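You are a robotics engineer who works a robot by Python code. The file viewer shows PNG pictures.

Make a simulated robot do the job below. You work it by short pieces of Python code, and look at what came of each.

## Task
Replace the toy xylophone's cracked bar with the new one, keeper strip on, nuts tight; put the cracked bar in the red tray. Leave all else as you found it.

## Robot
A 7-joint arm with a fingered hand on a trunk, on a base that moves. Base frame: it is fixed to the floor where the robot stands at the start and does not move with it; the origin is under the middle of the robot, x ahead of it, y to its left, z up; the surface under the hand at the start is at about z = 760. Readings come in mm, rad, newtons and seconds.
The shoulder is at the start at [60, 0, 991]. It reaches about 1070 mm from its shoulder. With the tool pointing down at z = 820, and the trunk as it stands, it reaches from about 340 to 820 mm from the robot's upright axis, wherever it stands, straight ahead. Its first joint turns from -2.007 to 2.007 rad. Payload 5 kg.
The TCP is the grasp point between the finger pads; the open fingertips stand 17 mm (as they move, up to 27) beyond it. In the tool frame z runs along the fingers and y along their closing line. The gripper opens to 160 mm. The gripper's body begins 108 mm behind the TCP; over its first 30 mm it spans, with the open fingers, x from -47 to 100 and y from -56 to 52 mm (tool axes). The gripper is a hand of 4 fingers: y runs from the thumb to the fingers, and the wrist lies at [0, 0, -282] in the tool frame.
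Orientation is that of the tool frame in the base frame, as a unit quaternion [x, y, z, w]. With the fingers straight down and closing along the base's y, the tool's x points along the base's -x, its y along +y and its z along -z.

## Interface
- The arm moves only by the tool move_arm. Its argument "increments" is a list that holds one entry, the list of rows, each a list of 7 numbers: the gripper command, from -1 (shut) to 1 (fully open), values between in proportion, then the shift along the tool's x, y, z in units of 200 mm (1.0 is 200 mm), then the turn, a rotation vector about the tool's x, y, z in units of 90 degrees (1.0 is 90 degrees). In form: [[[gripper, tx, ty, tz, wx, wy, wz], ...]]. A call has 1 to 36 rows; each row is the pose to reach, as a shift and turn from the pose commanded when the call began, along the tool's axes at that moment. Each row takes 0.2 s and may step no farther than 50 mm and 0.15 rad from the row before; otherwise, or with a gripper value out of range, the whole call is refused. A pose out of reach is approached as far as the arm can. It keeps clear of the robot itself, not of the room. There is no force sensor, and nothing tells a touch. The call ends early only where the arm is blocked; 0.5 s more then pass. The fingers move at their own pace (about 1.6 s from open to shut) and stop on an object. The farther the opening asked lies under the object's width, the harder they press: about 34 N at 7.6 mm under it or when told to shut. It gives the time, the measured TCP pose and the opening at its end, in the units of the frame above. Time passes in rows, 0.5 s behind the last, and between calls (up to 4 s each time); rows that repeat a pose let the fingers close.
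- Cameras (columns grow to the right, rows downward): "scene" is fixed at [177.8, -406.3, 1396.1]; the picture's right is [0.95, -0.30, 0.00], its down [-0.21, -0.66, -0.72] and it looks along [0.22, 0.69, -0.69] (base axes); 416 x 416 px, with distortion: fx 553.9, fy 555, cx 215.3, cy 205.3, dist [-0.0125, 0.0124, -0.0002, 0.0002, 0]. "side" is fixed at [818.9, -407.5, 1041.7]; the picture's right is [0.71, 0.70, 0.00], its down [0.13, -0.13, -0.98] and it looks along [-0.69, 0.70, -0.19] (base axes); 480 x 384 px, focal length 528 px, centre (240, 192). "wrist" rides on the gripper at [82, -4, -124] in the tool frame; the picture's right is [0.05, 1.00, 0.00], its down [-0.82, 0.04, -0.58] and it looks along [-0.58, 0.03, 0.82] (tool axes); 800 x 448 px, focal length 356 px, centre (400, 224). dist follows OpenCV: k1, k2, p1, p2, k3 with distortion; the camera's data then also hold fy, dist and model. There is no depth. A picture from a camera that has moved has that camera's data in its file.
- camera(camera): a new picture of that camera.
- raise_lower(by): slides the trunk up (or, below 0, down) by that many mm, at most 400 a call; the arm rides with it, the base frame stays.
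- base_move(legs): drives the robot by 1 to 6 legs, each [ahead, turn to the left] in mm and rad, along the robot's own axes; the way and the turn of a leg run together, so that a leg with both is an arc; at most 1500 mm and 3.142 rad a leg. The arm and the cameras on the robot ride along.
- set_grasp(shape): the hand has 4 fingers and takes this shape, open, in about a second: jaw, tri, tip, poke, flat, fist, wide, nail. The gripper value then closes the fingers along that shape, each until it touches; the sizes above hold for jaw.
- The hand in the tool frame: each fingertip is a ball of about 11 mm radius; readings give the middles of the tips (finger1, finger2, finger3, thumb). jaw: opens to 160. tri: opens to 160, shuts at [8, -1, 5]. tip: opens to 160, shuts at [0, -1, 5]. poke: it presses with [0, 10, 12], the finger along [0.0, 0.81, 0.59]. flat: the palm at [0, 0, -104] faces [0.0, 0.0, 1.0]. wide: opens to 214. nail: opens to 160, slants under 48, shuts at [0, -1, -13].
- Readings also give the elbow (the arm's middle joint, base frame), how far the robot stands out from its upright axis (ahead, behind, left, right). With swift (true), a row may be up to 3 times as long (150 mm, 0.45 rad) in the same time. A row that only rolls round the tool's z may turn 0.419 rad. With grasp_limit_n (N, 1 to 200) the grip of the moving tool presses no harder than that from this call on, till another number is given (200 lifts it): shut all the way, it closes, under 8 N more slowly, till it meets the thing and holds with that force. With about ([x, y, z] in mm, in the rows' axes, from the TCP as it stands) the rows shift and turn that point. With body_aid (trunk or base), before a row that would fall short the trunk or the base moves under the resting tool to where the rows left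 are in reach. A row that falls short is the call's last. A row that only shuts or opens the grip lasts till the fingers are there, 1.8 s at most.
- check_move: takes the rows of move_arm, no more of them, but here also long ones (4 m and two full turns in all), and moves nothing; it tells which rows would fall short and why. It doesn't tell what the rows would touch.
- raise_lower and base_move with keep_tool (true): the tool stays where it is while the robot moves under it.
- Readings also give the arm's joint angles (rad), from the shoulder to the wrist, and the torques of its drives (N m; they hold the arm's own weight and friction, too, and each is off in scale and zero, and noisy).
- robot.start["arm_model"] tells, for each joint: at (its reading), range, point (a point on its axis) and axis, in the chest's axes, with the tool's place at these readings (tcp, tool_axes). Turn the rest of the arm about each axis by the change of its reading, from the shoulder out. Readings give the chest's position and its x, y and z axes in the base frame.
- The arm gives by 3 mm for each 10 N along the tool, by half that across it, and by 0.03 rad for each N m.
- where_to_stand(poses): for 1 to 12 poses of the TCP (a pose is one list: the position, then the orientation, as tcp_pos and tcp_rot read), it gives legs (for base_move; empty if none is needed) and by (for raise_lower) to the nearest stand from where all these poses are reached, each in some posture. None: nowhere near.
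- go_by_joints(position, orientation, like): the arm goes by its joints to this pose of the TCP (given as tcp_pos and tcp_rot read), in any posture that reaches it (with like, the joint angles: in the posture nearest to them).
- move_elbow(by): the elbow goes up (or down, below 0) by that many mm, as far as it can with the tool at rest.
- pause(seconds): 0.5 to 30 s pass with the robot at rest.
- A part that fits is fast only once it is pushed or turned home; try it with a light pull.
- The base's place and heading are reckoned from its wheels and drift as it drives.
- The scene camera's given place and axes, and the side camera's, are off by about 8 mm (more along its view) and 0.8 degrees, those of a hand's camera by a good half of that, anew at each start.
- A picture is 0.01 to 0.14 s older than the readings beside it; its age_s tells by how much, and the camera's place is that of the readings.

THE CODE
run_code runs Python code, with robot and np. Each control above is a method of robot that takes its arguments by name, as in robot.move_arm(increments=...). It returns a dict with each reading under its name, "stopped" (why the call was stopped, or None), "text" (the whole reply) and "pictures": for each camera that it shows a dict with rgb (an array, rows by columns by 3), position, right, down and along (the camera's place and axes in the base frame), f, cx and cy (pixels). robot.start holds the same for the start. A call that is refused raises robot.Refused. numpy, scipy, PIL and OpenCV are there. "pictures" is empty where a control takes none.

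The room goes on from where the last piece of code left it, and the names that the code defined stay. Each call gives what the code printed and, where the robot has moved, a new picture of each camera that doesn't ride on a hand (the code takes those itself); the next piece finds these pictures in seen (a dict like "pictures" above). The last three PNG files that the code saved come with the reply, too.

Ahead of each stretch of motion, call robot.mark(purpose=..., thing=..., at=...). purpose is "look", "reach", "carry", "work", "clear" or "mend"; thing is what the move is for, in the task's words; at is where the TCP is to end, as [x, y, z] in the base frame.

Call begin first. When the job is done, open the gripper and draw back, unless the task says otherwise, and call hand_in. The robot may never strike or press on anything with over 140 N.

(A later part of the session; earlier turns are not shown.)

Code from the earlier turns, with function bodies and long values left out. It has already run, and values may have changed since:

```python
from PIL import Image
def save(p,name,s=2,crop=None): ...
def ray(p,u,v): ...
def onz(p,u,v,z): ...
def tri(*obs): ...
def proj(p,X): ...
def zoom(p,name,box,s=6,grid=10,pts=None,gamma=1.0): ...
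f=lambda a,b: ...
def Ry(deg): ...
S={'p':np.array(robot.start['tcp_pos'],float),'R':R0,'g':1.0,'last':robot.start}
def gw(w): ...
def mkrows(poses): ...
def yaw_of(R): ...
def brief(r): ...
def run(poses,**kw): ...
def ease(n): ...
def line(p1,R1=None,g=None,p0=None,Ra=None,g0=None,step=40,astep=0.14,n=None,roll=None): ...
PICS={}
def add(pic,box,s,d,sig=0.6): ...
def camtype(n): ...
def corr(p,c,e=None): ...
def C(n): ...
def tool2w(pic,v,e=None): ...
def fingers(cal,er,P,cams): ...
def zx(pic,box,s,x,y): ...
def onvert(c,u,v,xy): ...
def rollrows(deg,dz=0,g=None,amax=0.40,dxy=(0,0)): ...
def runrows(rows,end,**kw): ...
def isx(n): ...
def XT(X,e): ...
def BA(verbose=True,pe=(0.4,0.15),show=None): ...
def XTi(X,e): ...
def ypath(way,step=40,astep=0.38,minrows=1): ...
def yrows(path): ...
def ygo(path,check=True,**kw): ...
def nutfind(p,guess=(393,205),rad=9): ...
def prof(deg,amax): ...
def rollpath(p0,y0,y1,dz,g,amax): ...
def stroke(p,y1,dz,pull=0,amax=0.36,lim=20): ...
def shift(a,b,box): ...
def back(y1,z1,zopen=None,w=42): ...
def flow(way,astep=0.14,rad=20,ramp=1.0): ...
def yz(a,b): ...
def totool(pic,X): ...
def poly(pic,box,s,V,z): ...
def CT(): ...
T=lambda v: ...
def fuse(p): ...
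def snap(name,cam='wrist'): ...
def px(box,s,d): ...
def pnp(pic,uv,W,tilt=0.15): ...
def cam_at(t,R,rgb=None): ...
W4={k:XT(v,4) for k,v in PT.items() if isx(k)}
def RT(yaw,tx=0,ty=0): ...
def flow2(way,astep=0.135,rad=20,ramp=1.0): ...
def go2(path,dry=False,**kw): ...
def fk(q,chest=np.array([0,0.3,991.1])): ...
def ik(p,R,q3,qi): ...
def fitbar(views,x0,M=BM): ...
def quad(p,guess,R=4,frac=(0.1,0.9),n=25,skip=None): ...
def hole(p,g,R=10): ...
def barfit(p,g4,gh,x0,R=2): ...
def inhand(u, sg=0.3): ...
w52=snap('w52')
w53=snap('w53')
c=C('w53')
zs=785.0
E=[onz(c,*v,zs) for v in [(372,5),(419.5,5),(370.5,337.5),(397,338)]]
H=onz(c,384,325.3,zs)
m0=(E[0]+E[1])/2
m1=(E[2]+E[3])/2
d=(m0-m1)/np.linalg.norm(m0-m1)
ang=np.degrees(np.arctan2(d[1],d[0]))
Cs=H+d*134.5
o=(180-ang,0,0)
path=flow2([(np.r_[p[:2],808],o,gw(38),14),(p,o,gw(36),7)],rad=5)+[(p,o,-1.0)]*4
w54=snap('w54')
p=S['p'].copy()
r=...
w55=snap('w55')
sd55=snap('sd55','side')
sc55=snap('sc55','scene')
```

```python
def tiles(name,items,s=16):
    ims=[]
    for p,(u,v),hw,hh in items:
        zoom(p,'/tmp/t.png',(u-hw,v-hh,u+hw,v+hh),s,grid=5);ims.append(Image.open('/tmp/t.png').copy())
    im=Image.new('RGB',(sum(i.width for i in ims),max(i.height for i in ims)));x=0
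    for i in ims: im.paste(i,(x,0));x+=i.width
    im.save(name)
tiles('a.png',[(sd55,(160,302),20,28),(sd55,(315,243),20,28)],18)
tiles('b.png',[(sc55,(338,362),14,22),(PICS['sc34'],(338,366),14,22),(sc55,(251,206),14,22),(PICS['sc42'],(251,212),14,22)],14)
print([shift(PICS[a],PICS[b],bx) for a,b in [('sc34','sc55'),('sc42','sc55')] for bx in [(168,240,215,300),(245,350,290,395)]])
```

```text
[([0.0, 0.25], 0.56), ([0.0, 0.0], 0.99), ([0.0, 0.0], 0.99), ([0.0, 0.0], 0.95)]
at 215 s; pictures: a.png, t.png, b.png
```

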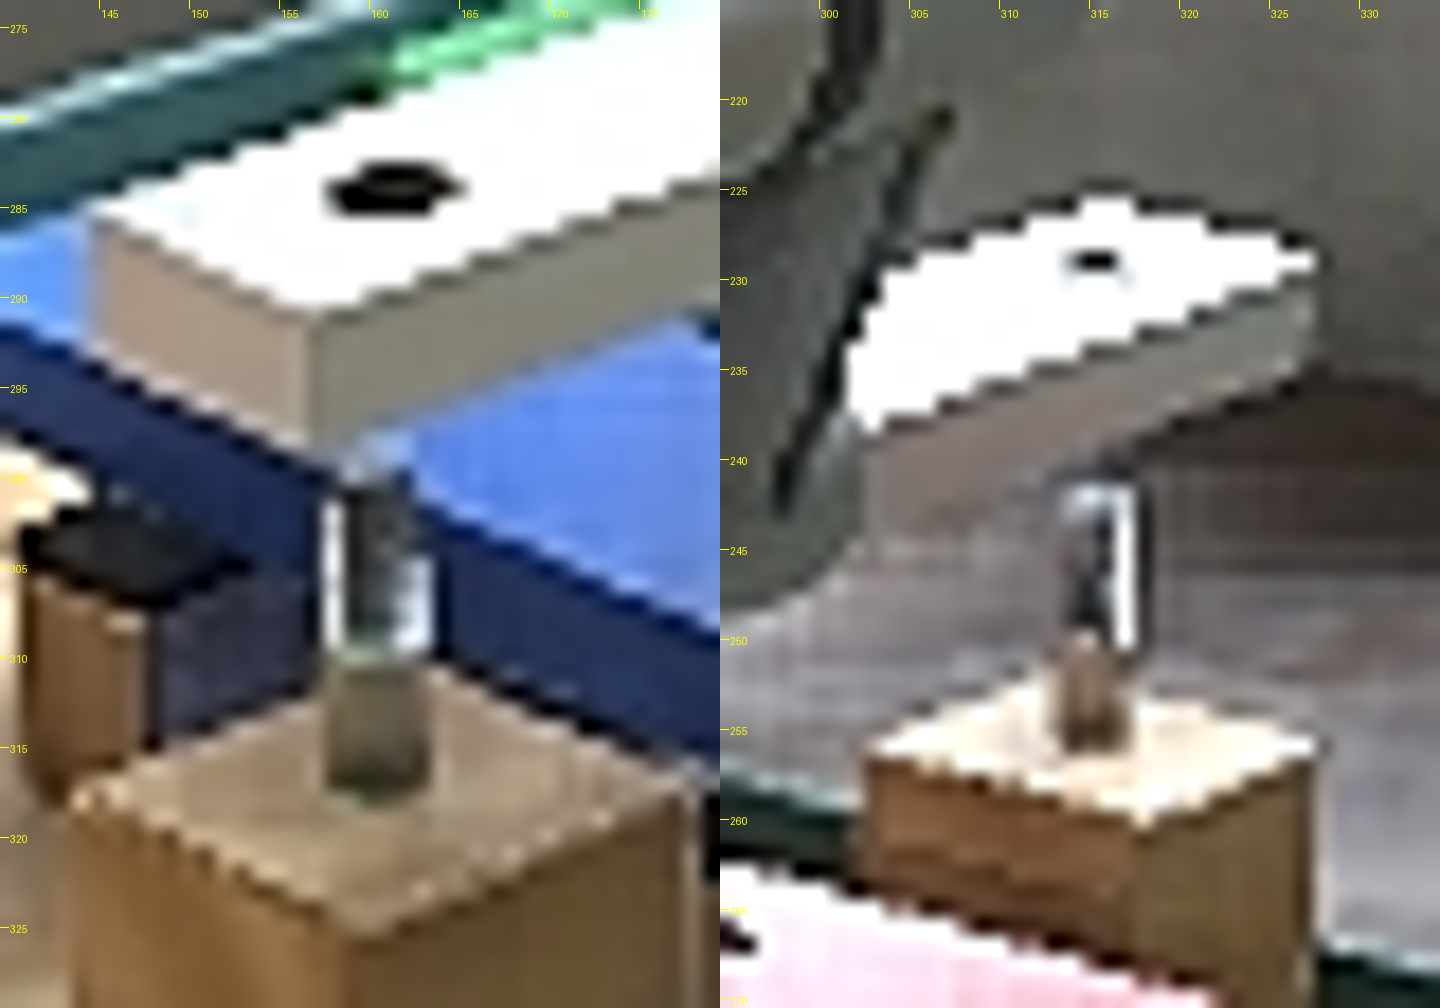

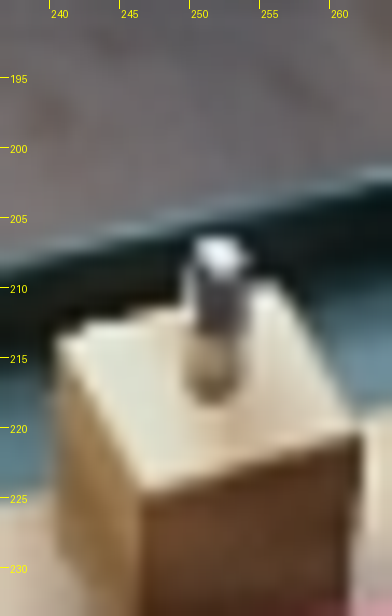

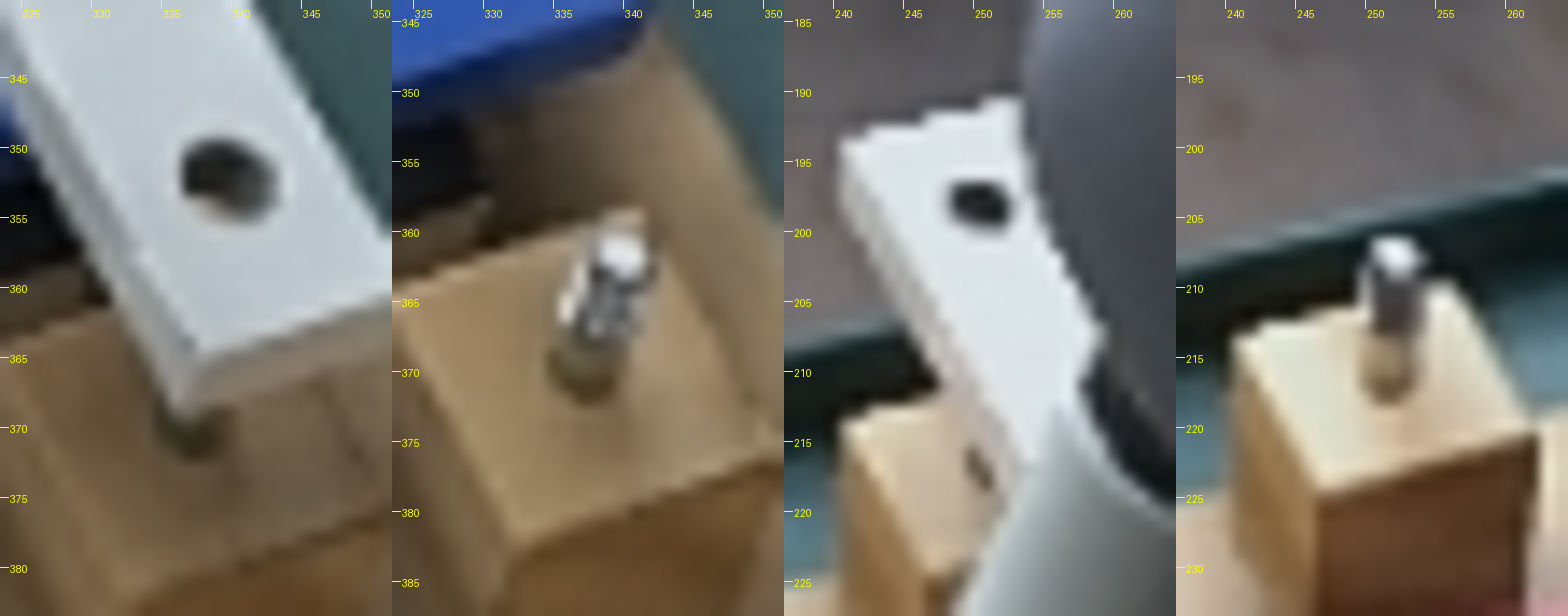

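```python
a,b=C('sd55'),C('sc55')
T2=lambda p,q:tri((a,*p),(b,*q))
hn=T2((161.3,284.0),(339.7,352.2));hf=T2((315.3,229.3),(250.4,198.1))
sn=[T2((160.2,299.6),(339.8,361.6)),T2((160.5,316.5),(337.4,369.8))];sf=[T2((315.4,242.0),(252.1,207.6)),T2((315.0,255.3),(251.8,216.3))]
print(hn,sn);print(hf,sf)
zoom(w55,'a.png',(110,15,260,215),6);zoom(w55,'b.png',(350,280,450,400),9);zoom(w55,'c.png',(350,0,500,120),8)
```

```text
(array([ 423.2, -114.6,  844.6]), [0.3, 0.3]) [(array([ 424.5, -117.7,  829.2]), [0.1, 0.1]), (array([ 424.5, -117.8,  811.2]), [0.2, 0.2])]
(array([412.7, 154.3, 847. ]), [0.4, 0.4]) [(array([415.3, 151.6, 829.9]), [0.1, 0.1]), (array([415.8, 151.4, 811.3]), [0.5, 0.5])]
at 215 s; pictures: a.png, b.png, c.png
```

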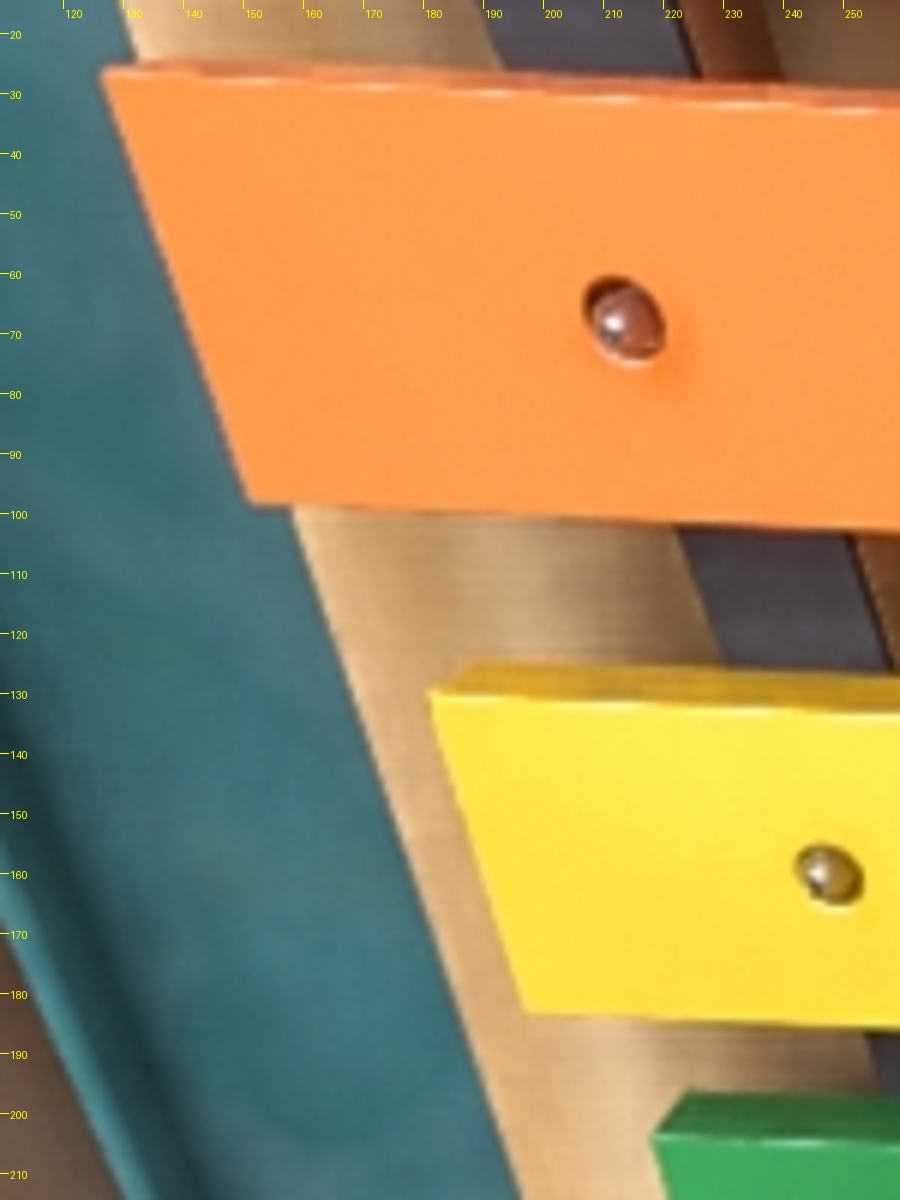

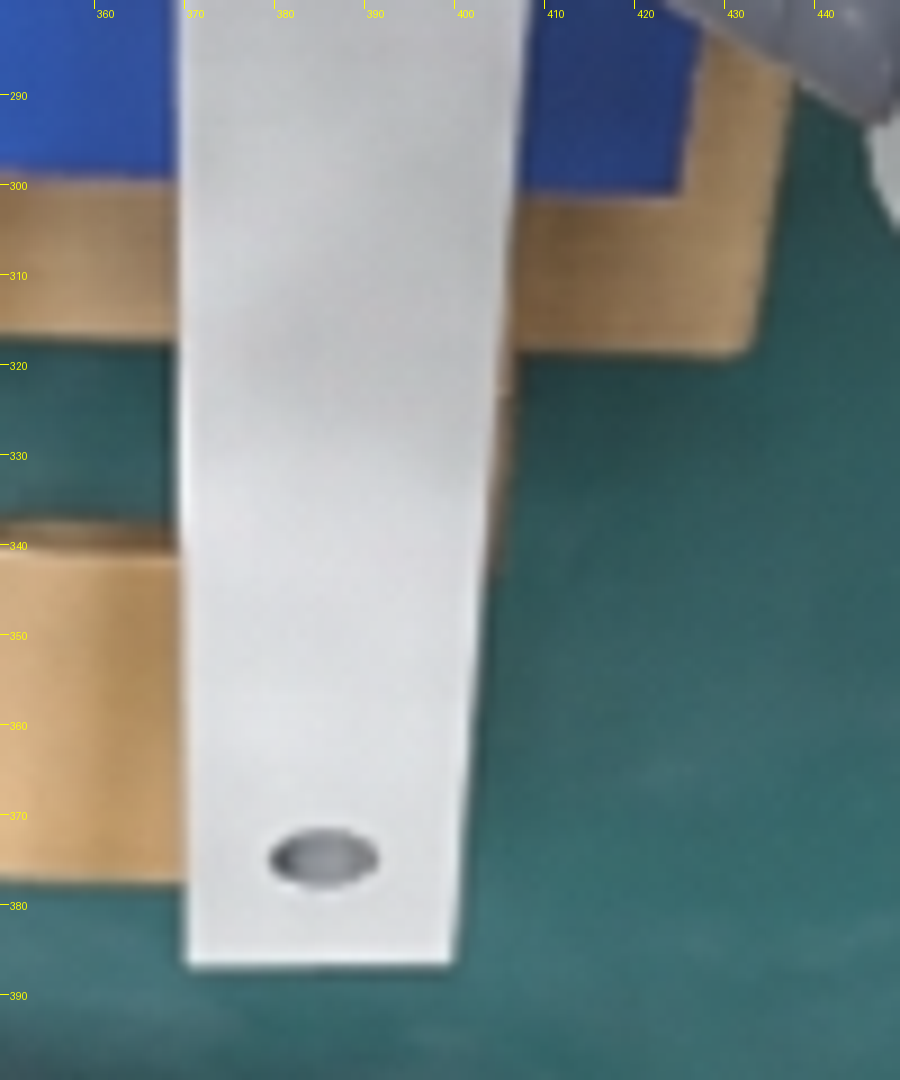

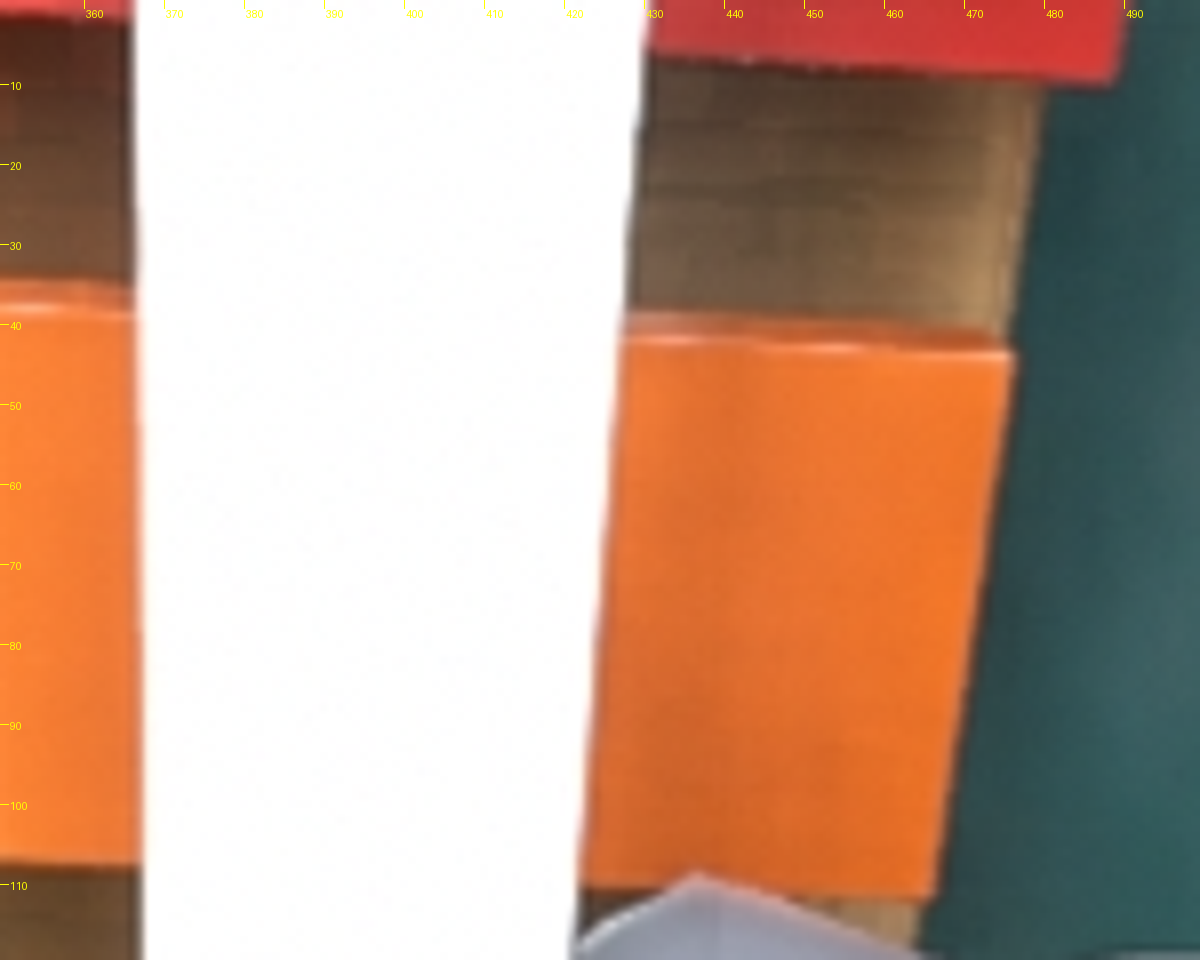

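```python
uv={**px((110,15),6,dict(Omp=(101,73),Omm=(250,503),Gmp=(650,1138))),**px((350,280),9,dict(Bpm=(680,198),base_pm=(750,360))),**px((350,0),8,dict(Opp=(1016,355),Opm=(932,899),Rpm=(1115,86)))}
t55,R55=pnp('w55',uv,W4)
c=cam_at(t55,R55)
for z in (844.0,845.0):
    print(z,'hole',onz(c,*px((350,280),9,dict(a=(324,858)))['a'],z),'end',[onz(c,*v,z) for v in px((350,280),9,dict(a=(185,967),b=(453,965))).values()])
E=[onz(c,*v,846) for v in px((350,0),8,dict(a=(133,10),b=(648,10))).values()];print(E,(E[0]+E[1])/2)
print(W4['nutN'],W4['nutF'])
```

```text
pnp t [418.33, 18.13, 850.67] t-cmd [-2.17, 1.13, -1.33] rot-cmd deg [0.22, 0.07, -0.28] rms px 0.61
844.0 hole [ 422.  -113.8  844. ] end [array([ 412.4, -128.7,  844. ]), array([ 432.4, -127.1,  844. ])]
845.0 hole [ 421.9 -112.2  845. ] end [array([ 412.4, -127. ,  845. ]), array([ 432.2, -125.3,  845. ])]
[array([404.4,  92.1, 846. ]), array([424.4,  93.7, 846. ])] [414.4  92.9 846. ]
[ 422.7 -117.2  835.2] [415.2 151.7 835.4]
at 215 s; pictures: none, as the robot has not moved
```

```python
o=(88.6,-0.3,0);ps=S['p']+[1.95,-2.9,-5.5]
r=go2(flow2([(ps,o,None,3.5)]))
w56=snap('w56');sd56=snap('sd56','side');sc56=snap('sc56','scene')
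tiles('a.png',[(sd56,(160,302),20,28),(sd56,(315,243),20,28)],18)
tiles('b.png',[(sc56,(338,362),14,22),(sc56,(251,206),14,22)],20)
```

```text
t 215.9 stop None pos [421.4, 13.4, 845.6] err [-1.1 -0.7 -0.9] rot err deg [-0.41, -0.11, -0.22] w 15.7
   q [0.977, 0.075, 1.047, 2.313, -0.346, 0.923, -0.131] tau [0.04, -5.96, 0.39, -8.25, -0.08, 0.08, 0.54] tips [[30.3, 17.3, 6.3], [0.0, 17.3, 6.2], [-29.3, 16.3, 6.1], [-0.3, -20.7, 3.8]]
   elbow [113.0, -20.9, 1375.5]
at 216 s; pictures: scene, side, a.png, t.png, b.png
```

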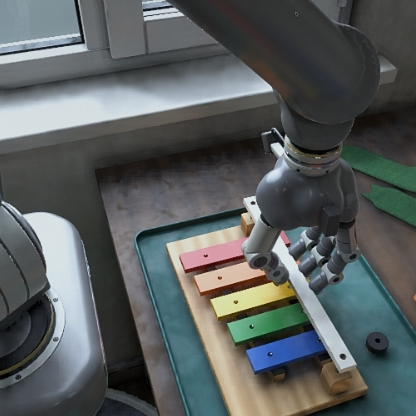

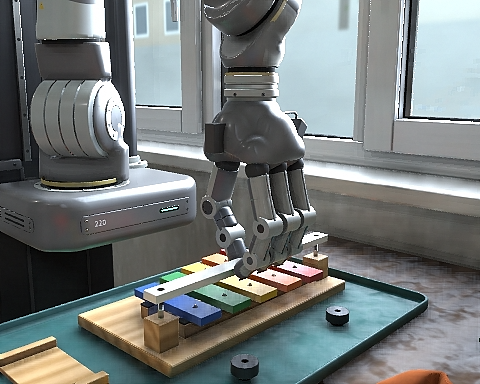

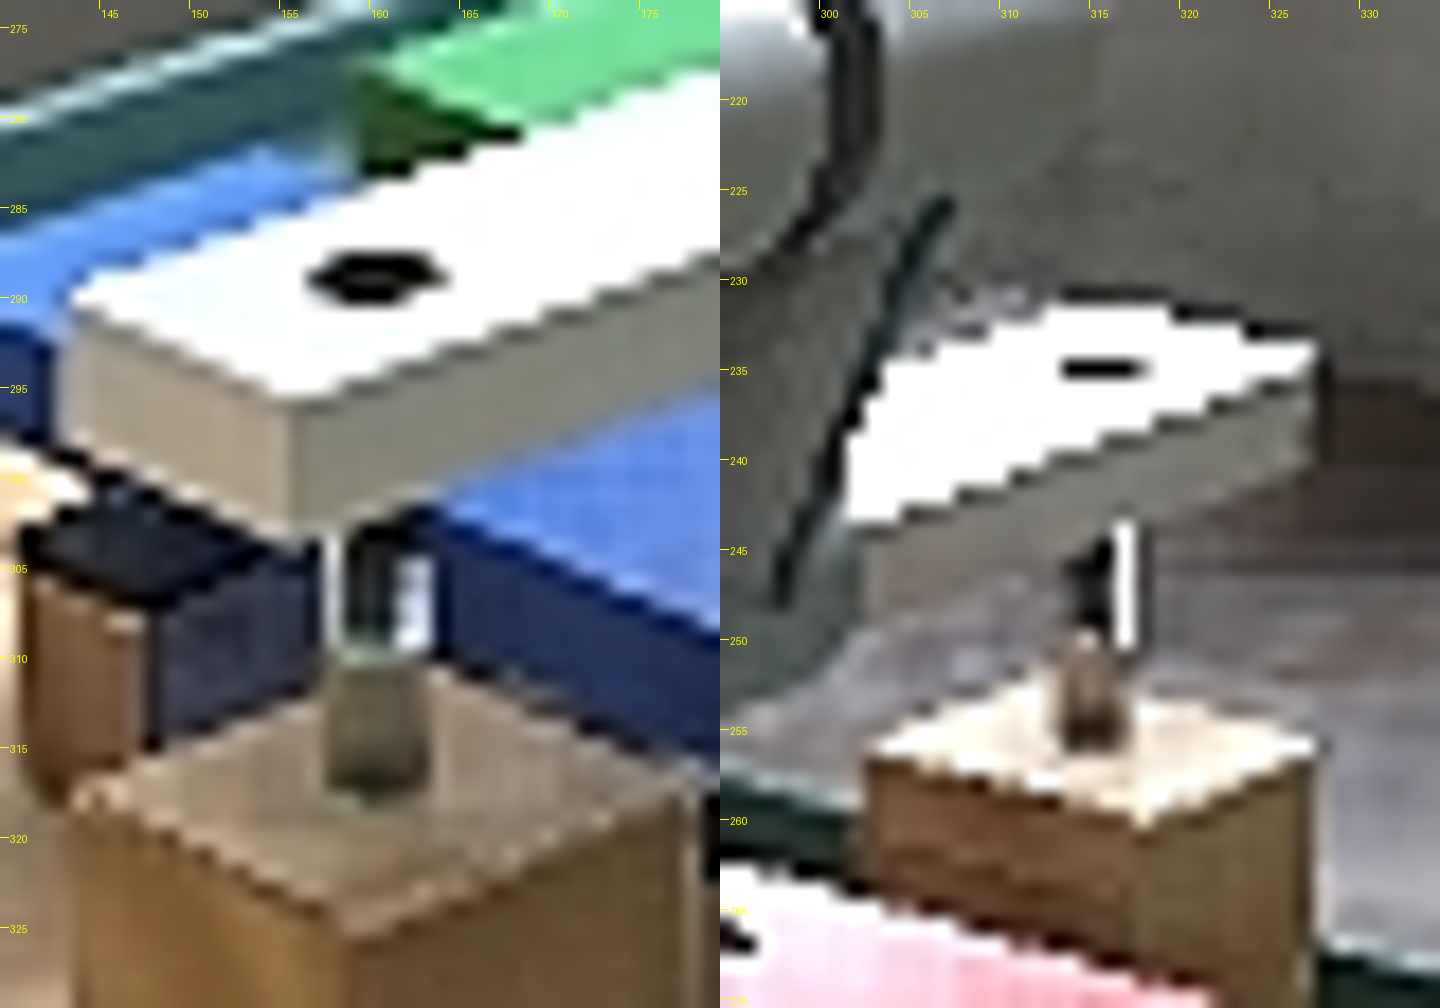

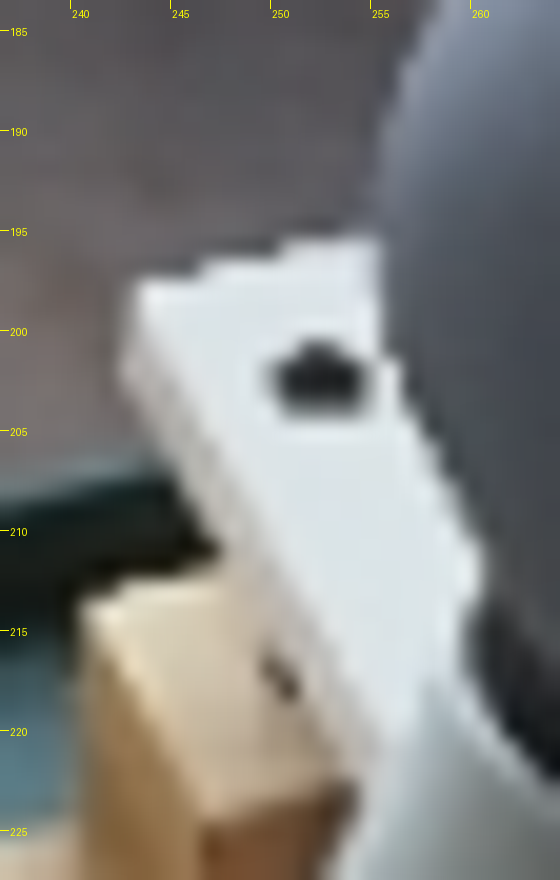

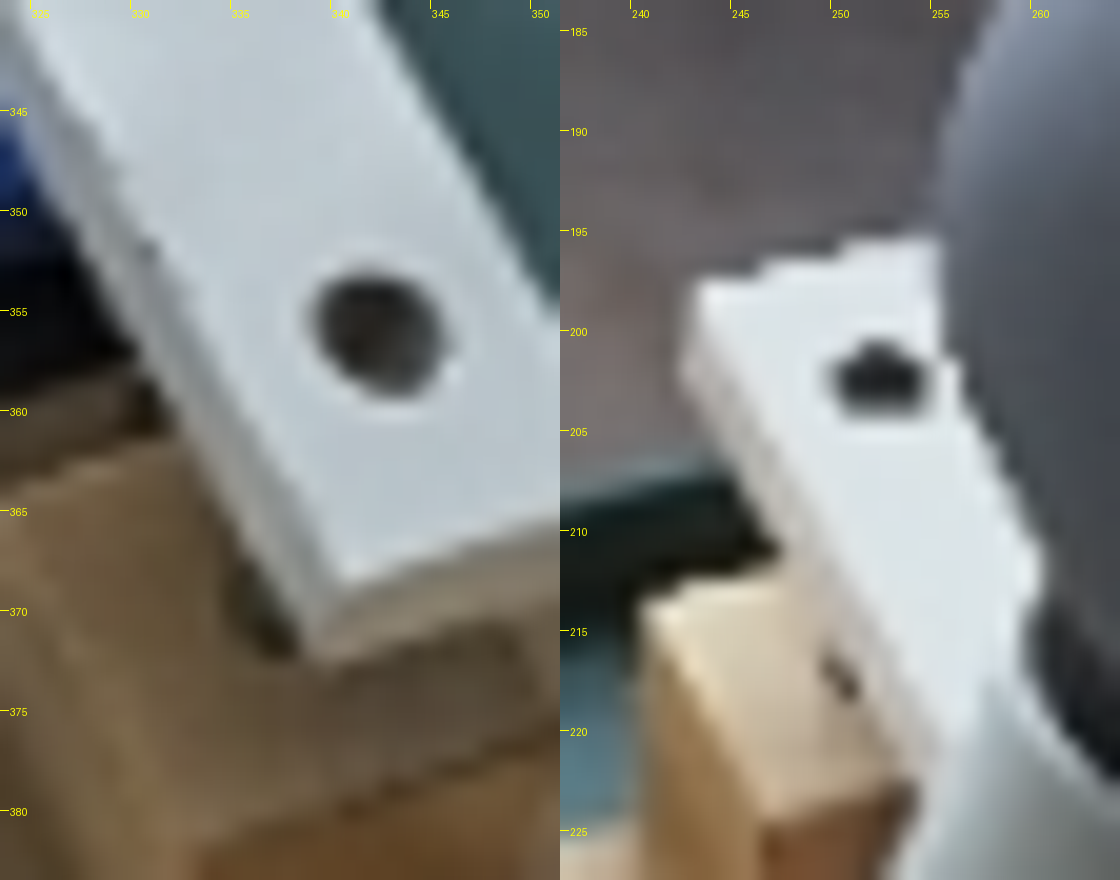

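```python
hn=T2((160.3,288.9),(342.4,356.2));hf=T2((315.6,234.9),(252.4,202.5));print(hn,hf)
dn=np.array([424.5,-117.75])-hn[0][:2];df=np.array([415.5,151.5])-hf[0][:2];print(dn,df)
if max(np.abs(dn).max(),np.abs(df).max())<1.6:
    d=np.r_[(dn+df)/2,0]*0.8;o=(88.6+0.8*np.degrees((df[0]-dn[0])/269),-0.3,0)
    top=(hn[0][2]+hf[0][2])/2;D=top-819.1;print(d,o,D)
    ps=S['p']+d
    r=go2([(ps-[0,0,k],o,-1.0) for k in (1,2.5,4.5,7,10.5,14,17.5,D-0.8,D)])
    w57=snap('w57');sd57=snap('sd57','side');sc57=snap('sc57','scene')
    zoom(sd57,'a.png',(130,220,340,340),7);zoom(w57,'b.png',(0,0,800,448),2,grid=50)
```

```text
(array([ 425.5, -118. ,  840.9]), [0.0, 0.0]) (array([415.3, 151.7, 840. ]), [0.2, 0.2])
[-1.   0.2] [ 0.2 -0.2]
[-0.3  0.   0. ] (np.float64(88.80891139679952), -0.3, 0) 21.361595980653306
t 217.8 stop None pos [422.6, 13.5, 825.2] err [ 0.5 -0.6  0.1] rot err deg [-0.08, 0.06, 0.06] w 15.8
   q [0.991, 0.159, 1.087, 2.332, -0.445, 0.869, 0.003] tau [1.44, -6.67, 0.42, -6.24, -0.25, -0.04, 0.5] tips [[30.2, 16.4, 5.5], [0.0, 17.3, 6.2], [-29.3, 16.3, 6.1], [-0.3, -20.7, 3.8]]
   elbow [134.8, -47.2, 1367.1]
at 218 s; pictures: scene, side, a.png, b.png
```

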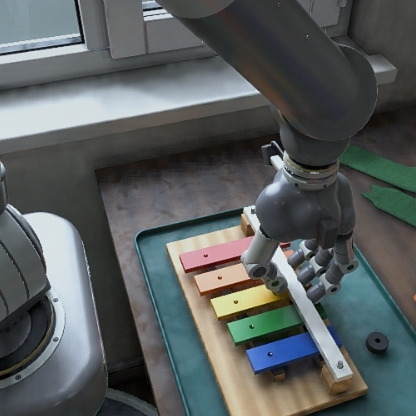

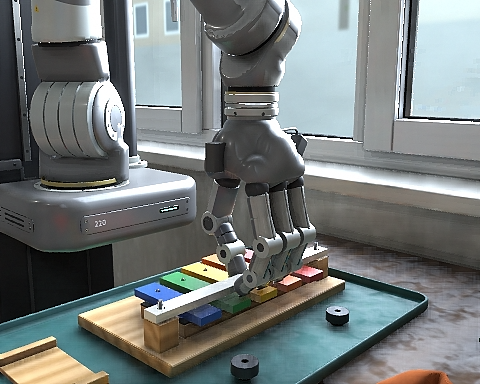

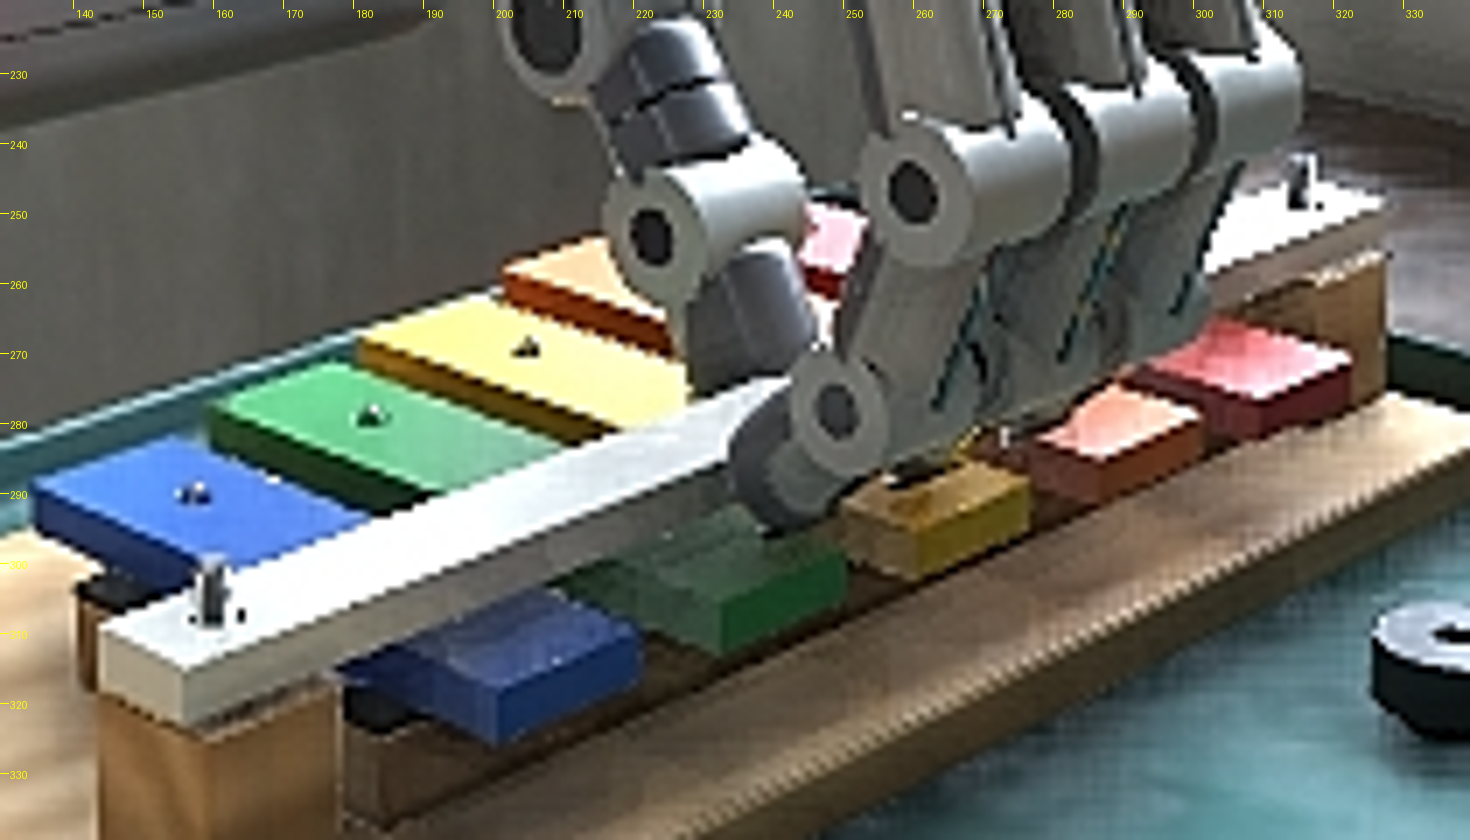

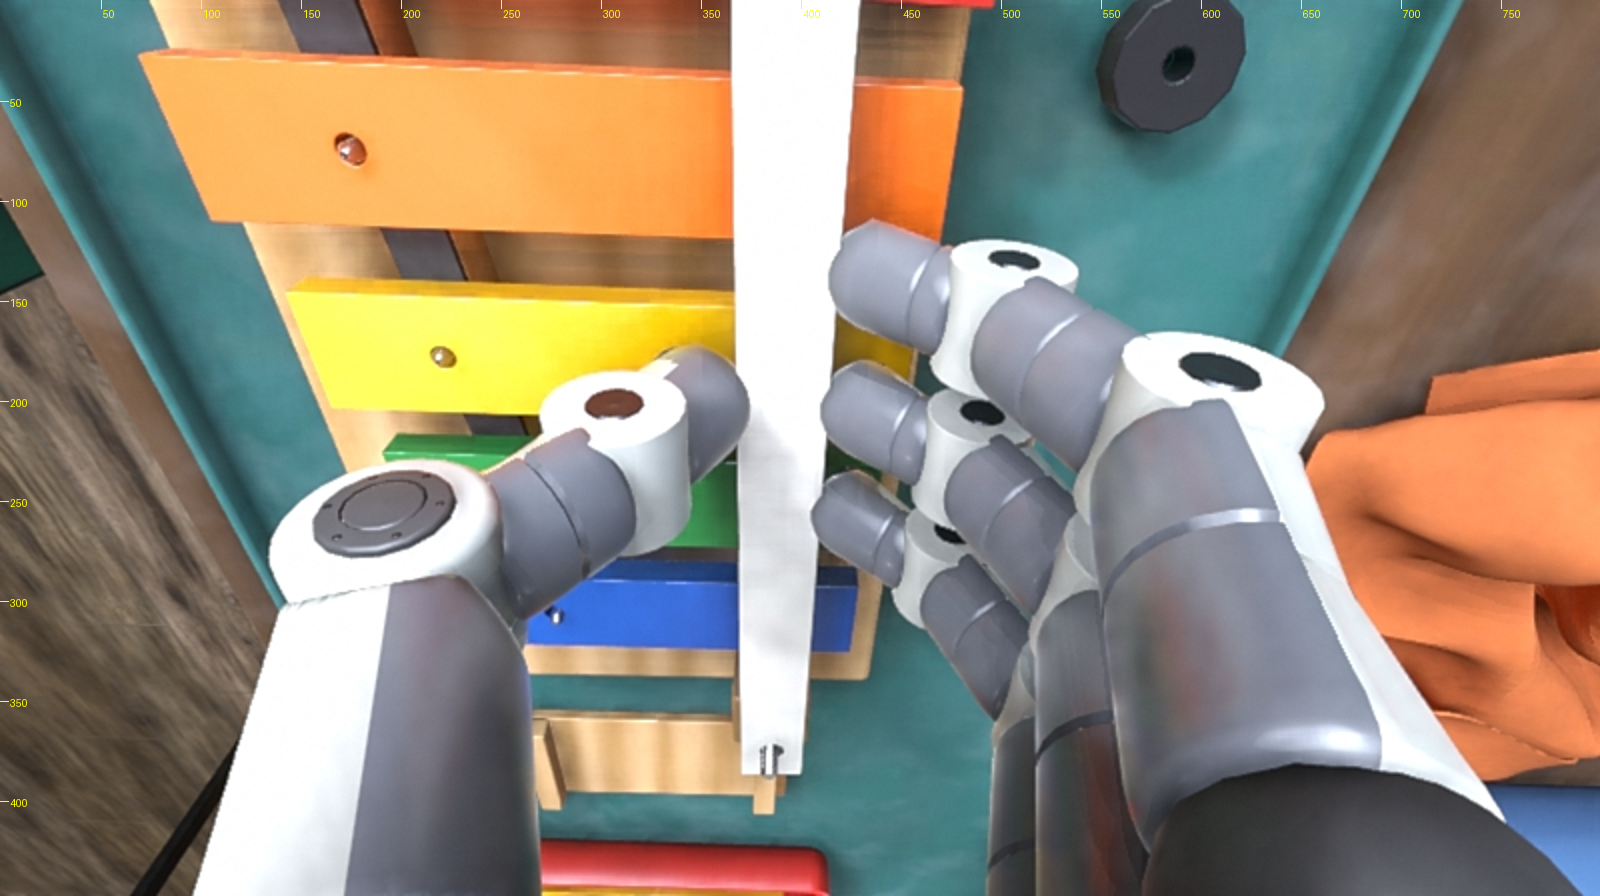

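```python
print(W4)
p=snap('w58'); snap('sd58','side'); snap('sc58','scene')
```

```text
{'Bmm': array([331.8, -87.2, 806.1]), 'Bmp': array([331.1, -58. , 806.3]), 'Bpm': array([446.8, -84.4, 806.1]), 'Bpp': array([446.2, -54.9, 806.1]), 'Gmm': array([322. , -43.7, 806.1]), 'Gmp': array([321.2, -14.4, 806.2]), 'Gpm': array([448. , -40.1, 806. ]), 'Gpp': array([447.2, -10.5, 806.1]), 'Ymm': array([312.5,  -0.1, 806.3]), 'Ypm': array([449.3,   3.7, 806.2]), 'Ypp': array([448.6,  33.4, 806.2]), 'base_mm': array([ 292.9, -139.4,  778.6]), 'base_pm': array([ 460.8, -134.3,  778.9]), 'base_pp': array([451.1, 171.7, 778.6]), 'nutF': array([415.2, 151.7, 835.4]), 'nutN': array([ 422.7, -117.2,  835.2]), 'pinB': array([356.8, -71.9, 806.8]), 'pinG': array([349.3, -28.3, 807.1]), 'pinY': array([342. ,  15.4, 807. ]), 'S_mm': array([ 413.4, -131.2,  818.9]), 'S_pm': array([ 433.1, -130.9,  819.2]), 'Omm': array([302.7,  43. , 806.1]), 'Omp': array([301.5,  72.9, 806.2]), 'Opm': array([450.6,  47.5, 806.2]), 'Opp': array([449.6,  77.6, 806.2]), 'Rmm': array([293.1,  87. , 806.1]), 'Rmp': array([292.6, 116.5, 806.2]), 'Rpm': array([452. ,  90.8, 806.2]), 'Rpp': array([451.2, 120.2, 806.2]), 'Ymp': array([311.2,  29.7, 806.1]), 'pinO': array([334.5,  58.9, 806.6]), 'pinR': array([327.6, 102.5, 806.6]), 'studN': array([ 422.7, -117.2,  830. ]), 'studNb': array([ 422.7, -117.2,  811. ])}
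at 218 s; pictures: none, as the robot has not moved
```

```python
zoom(PICS['w58'],'a.png',(0,0,800,448),1.6,grid=50)
zoom(PICS['sd58'],'b.png',(0,0,480,384),2.4,grid=50)
zoom(PICS['sc58'],'c.png',(0,0,416,416),2.4,grid=50)
print(S['last']['text'][:1500])
```

```text
t: 217.8
tcp_pos: [422.6, 13.5, 825.2]
tcp_rot: [0.7, 0.714, -0.001, 0.002]
gripper_width: 15.8
shape: jaw
fingertips: [[30.2, 16.4, 5.5], [0.0, 17.3, 6.2], [-29.3, 16.3, 6.1], [-0.3, -20.7, 3.8]]
joint angles: [0.991, 0.159, 1.087, 2.332, -0.445, 0.869, 0.003]
joint torques: [1.44, -6.67, 0.42, -6.24, -0.25, -0.04, 0.5]
elbow: [134.8, -47.2, 1367.1]
joints allow a turn about the tool's z of: [3.142, -3.491]
trunk travel left (down, up): [-600.0, 390.0]
robot x, y, heading: [1.2, 6.1, -0.002]
stands out: [491.0, 302.0, 345.0, 345.0]
chest position: [0.2, 1.0, 991.2]
chest axes: [[1.0, 0.0, 0.0001], [0.0, 1.0, -0.0002], [-0.0001, 0.0002, 1.0]]
at 218 s; pictures: a.png, b.png, c.png
```

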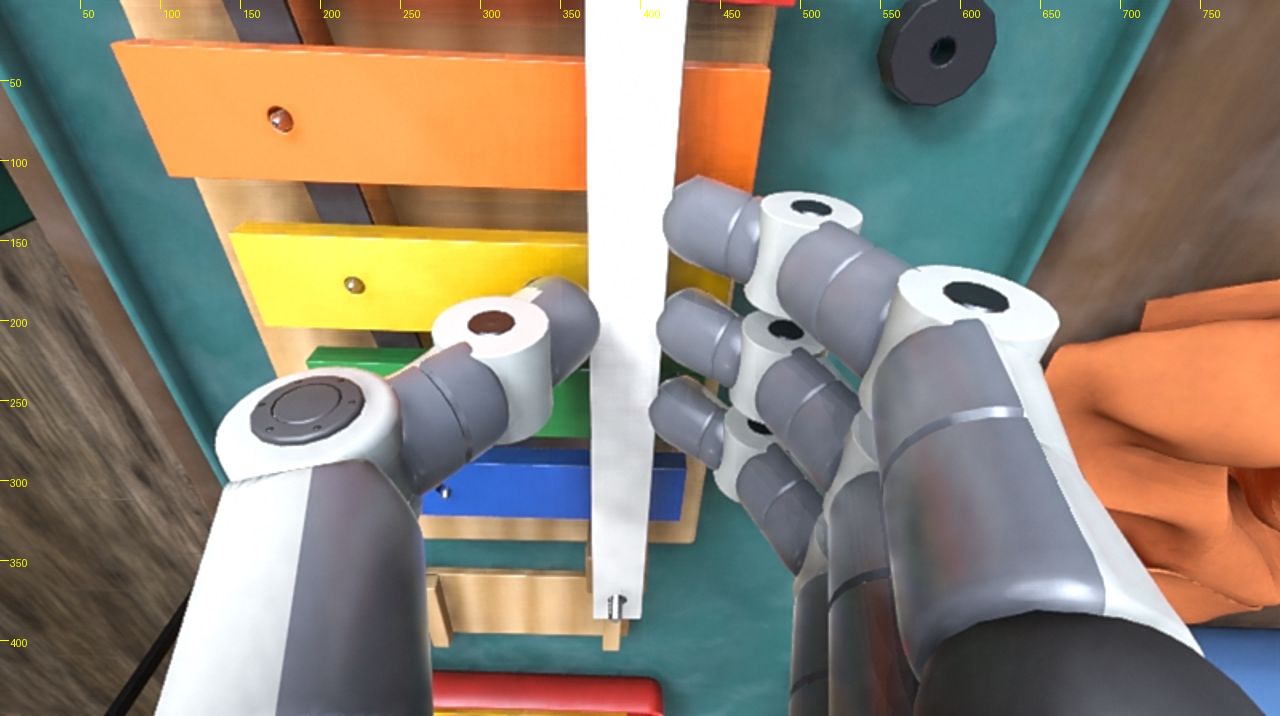

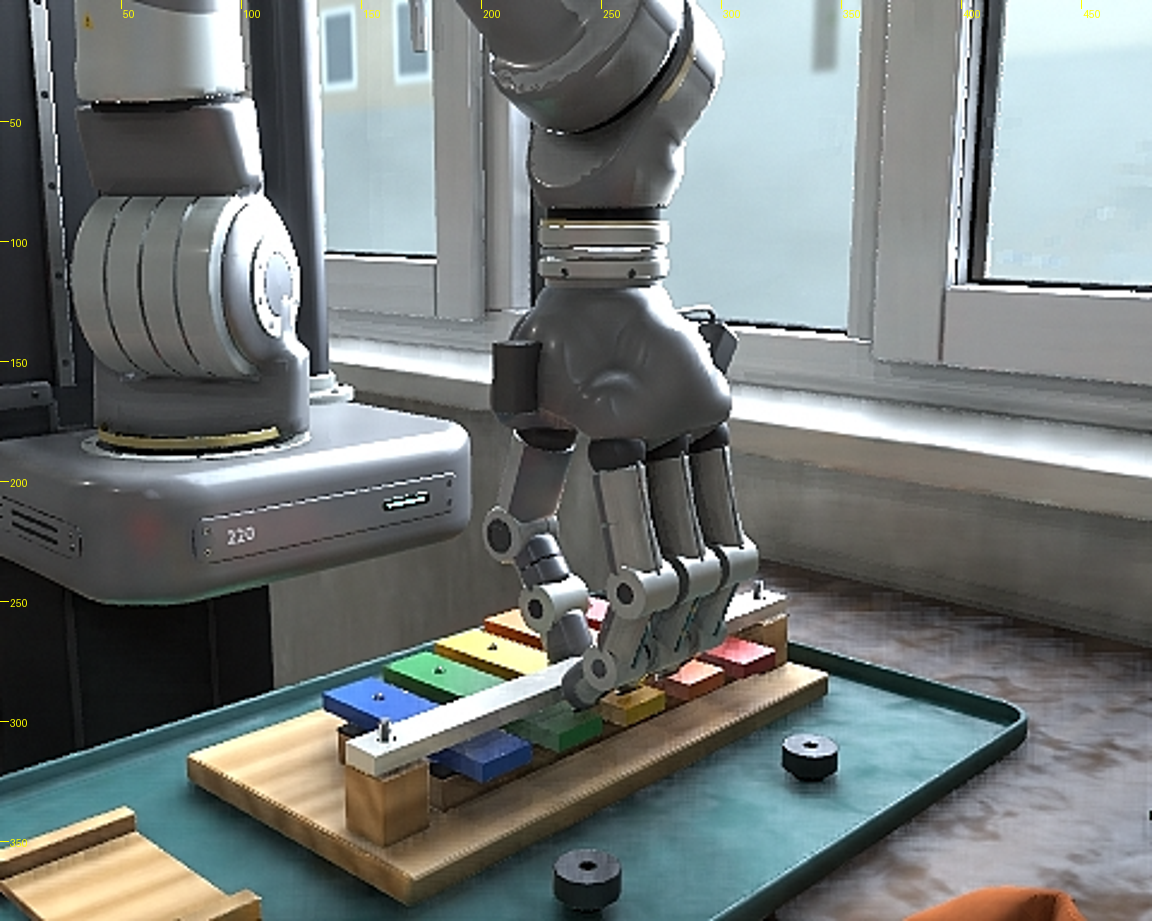

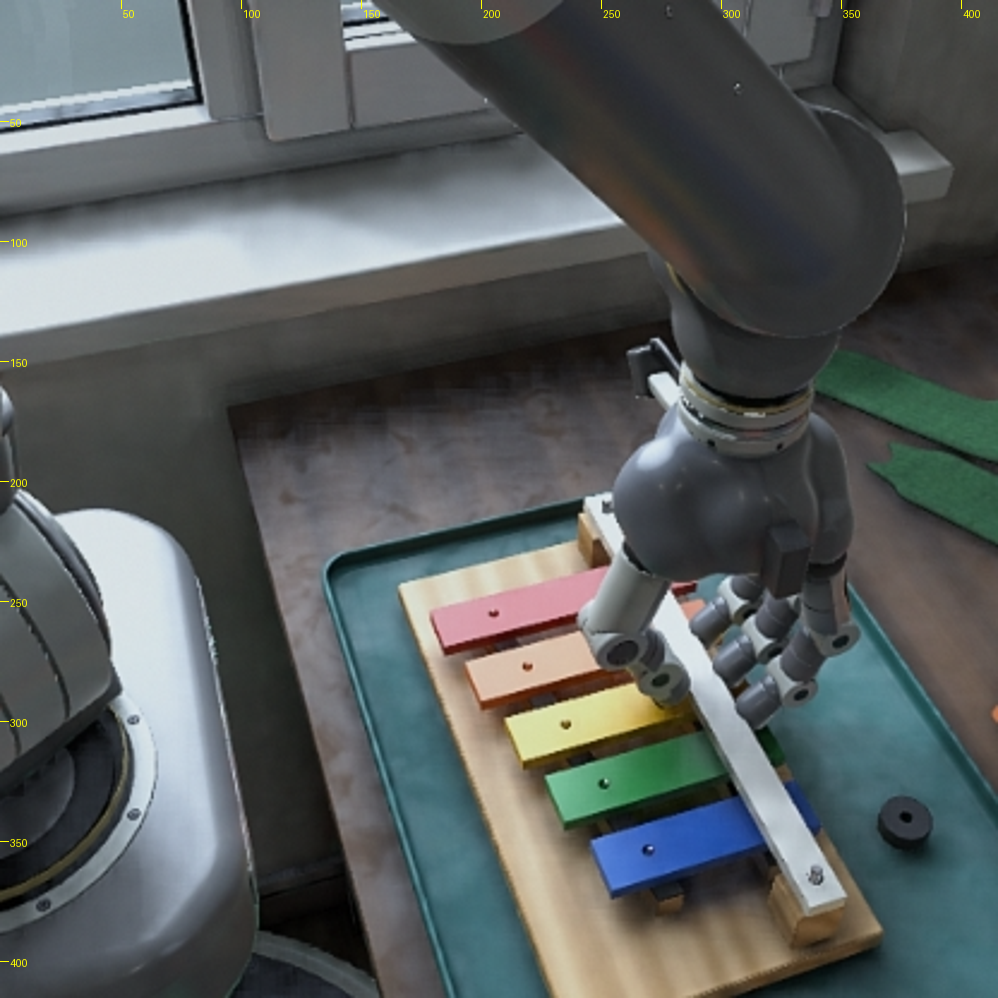

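```python
c=C('w58')
print(onz(c,589,31.5,779.5))
robot.mark(purpose='clear',thing='keeper strip',at=[422,14,870])
p0=S['p'].copy();o0=(S['yaw'],-0.3,0)
path=[(p0+[0,0,0.5],o0,gw(34)),(p0+[0,0,1.0],o0,gw(34)),(p0+[0,0,3.0],o0,gw(34))]
Sv=dict(S)
S['p']=path[-1][0].copy();S['g']=gw(34)
rest=flow2([(p0+[0,0,50],(S['yaw'],0,0),gw(40),20),((504,80,880),(1,0,0),gw(60),40)],rad=25)
S.update(Sv)
go2(path+rest,dry=True)
r=go2(path+rest)
p=snap('w59');snap('sd59','side');snap('sc59','scene')
zoom(p,'a.png',(0,0,800,448),1.6,grid=50)
tiles('b.png',[(PICS['sd59'],(162,312),26,22),(PICS['sd59'],(316,252),26,22)],s=12)
```

```text
[501.6  81.  779.5]
17 every row is in reach
fingertips at the last pose, as now bent (base frame): [[474.0, 97.0, 873.0], [504.0, 97.0, 873.0], [534.0, 96.0, 873.0], [504.0, 59.0, 875.0]]
t 222.5 stop None pos [504.6, 79.1, 877.4] err [ 0.6 -0.9 -2.6] rot err deg [-0.0, -0.23, -0.31] w 59.0
   q [0.855, 0.436, 1.229, 2.019, -0.817, 1.197, -1.276] tau [0.86, -12.19, 5.28, -7.88, 0.11, 0.03, 0.56] tips [[30.0, 39.8, 6.3], [0.6, 39.3, 6.2], [-30.5, 40.4, 5.8], [0.2, -42.2, 4.5]]
   elbow [204.1, -108.6, 1333.8]
at 223 s; pictures: scene, side, a.png, t.png, b.png
```

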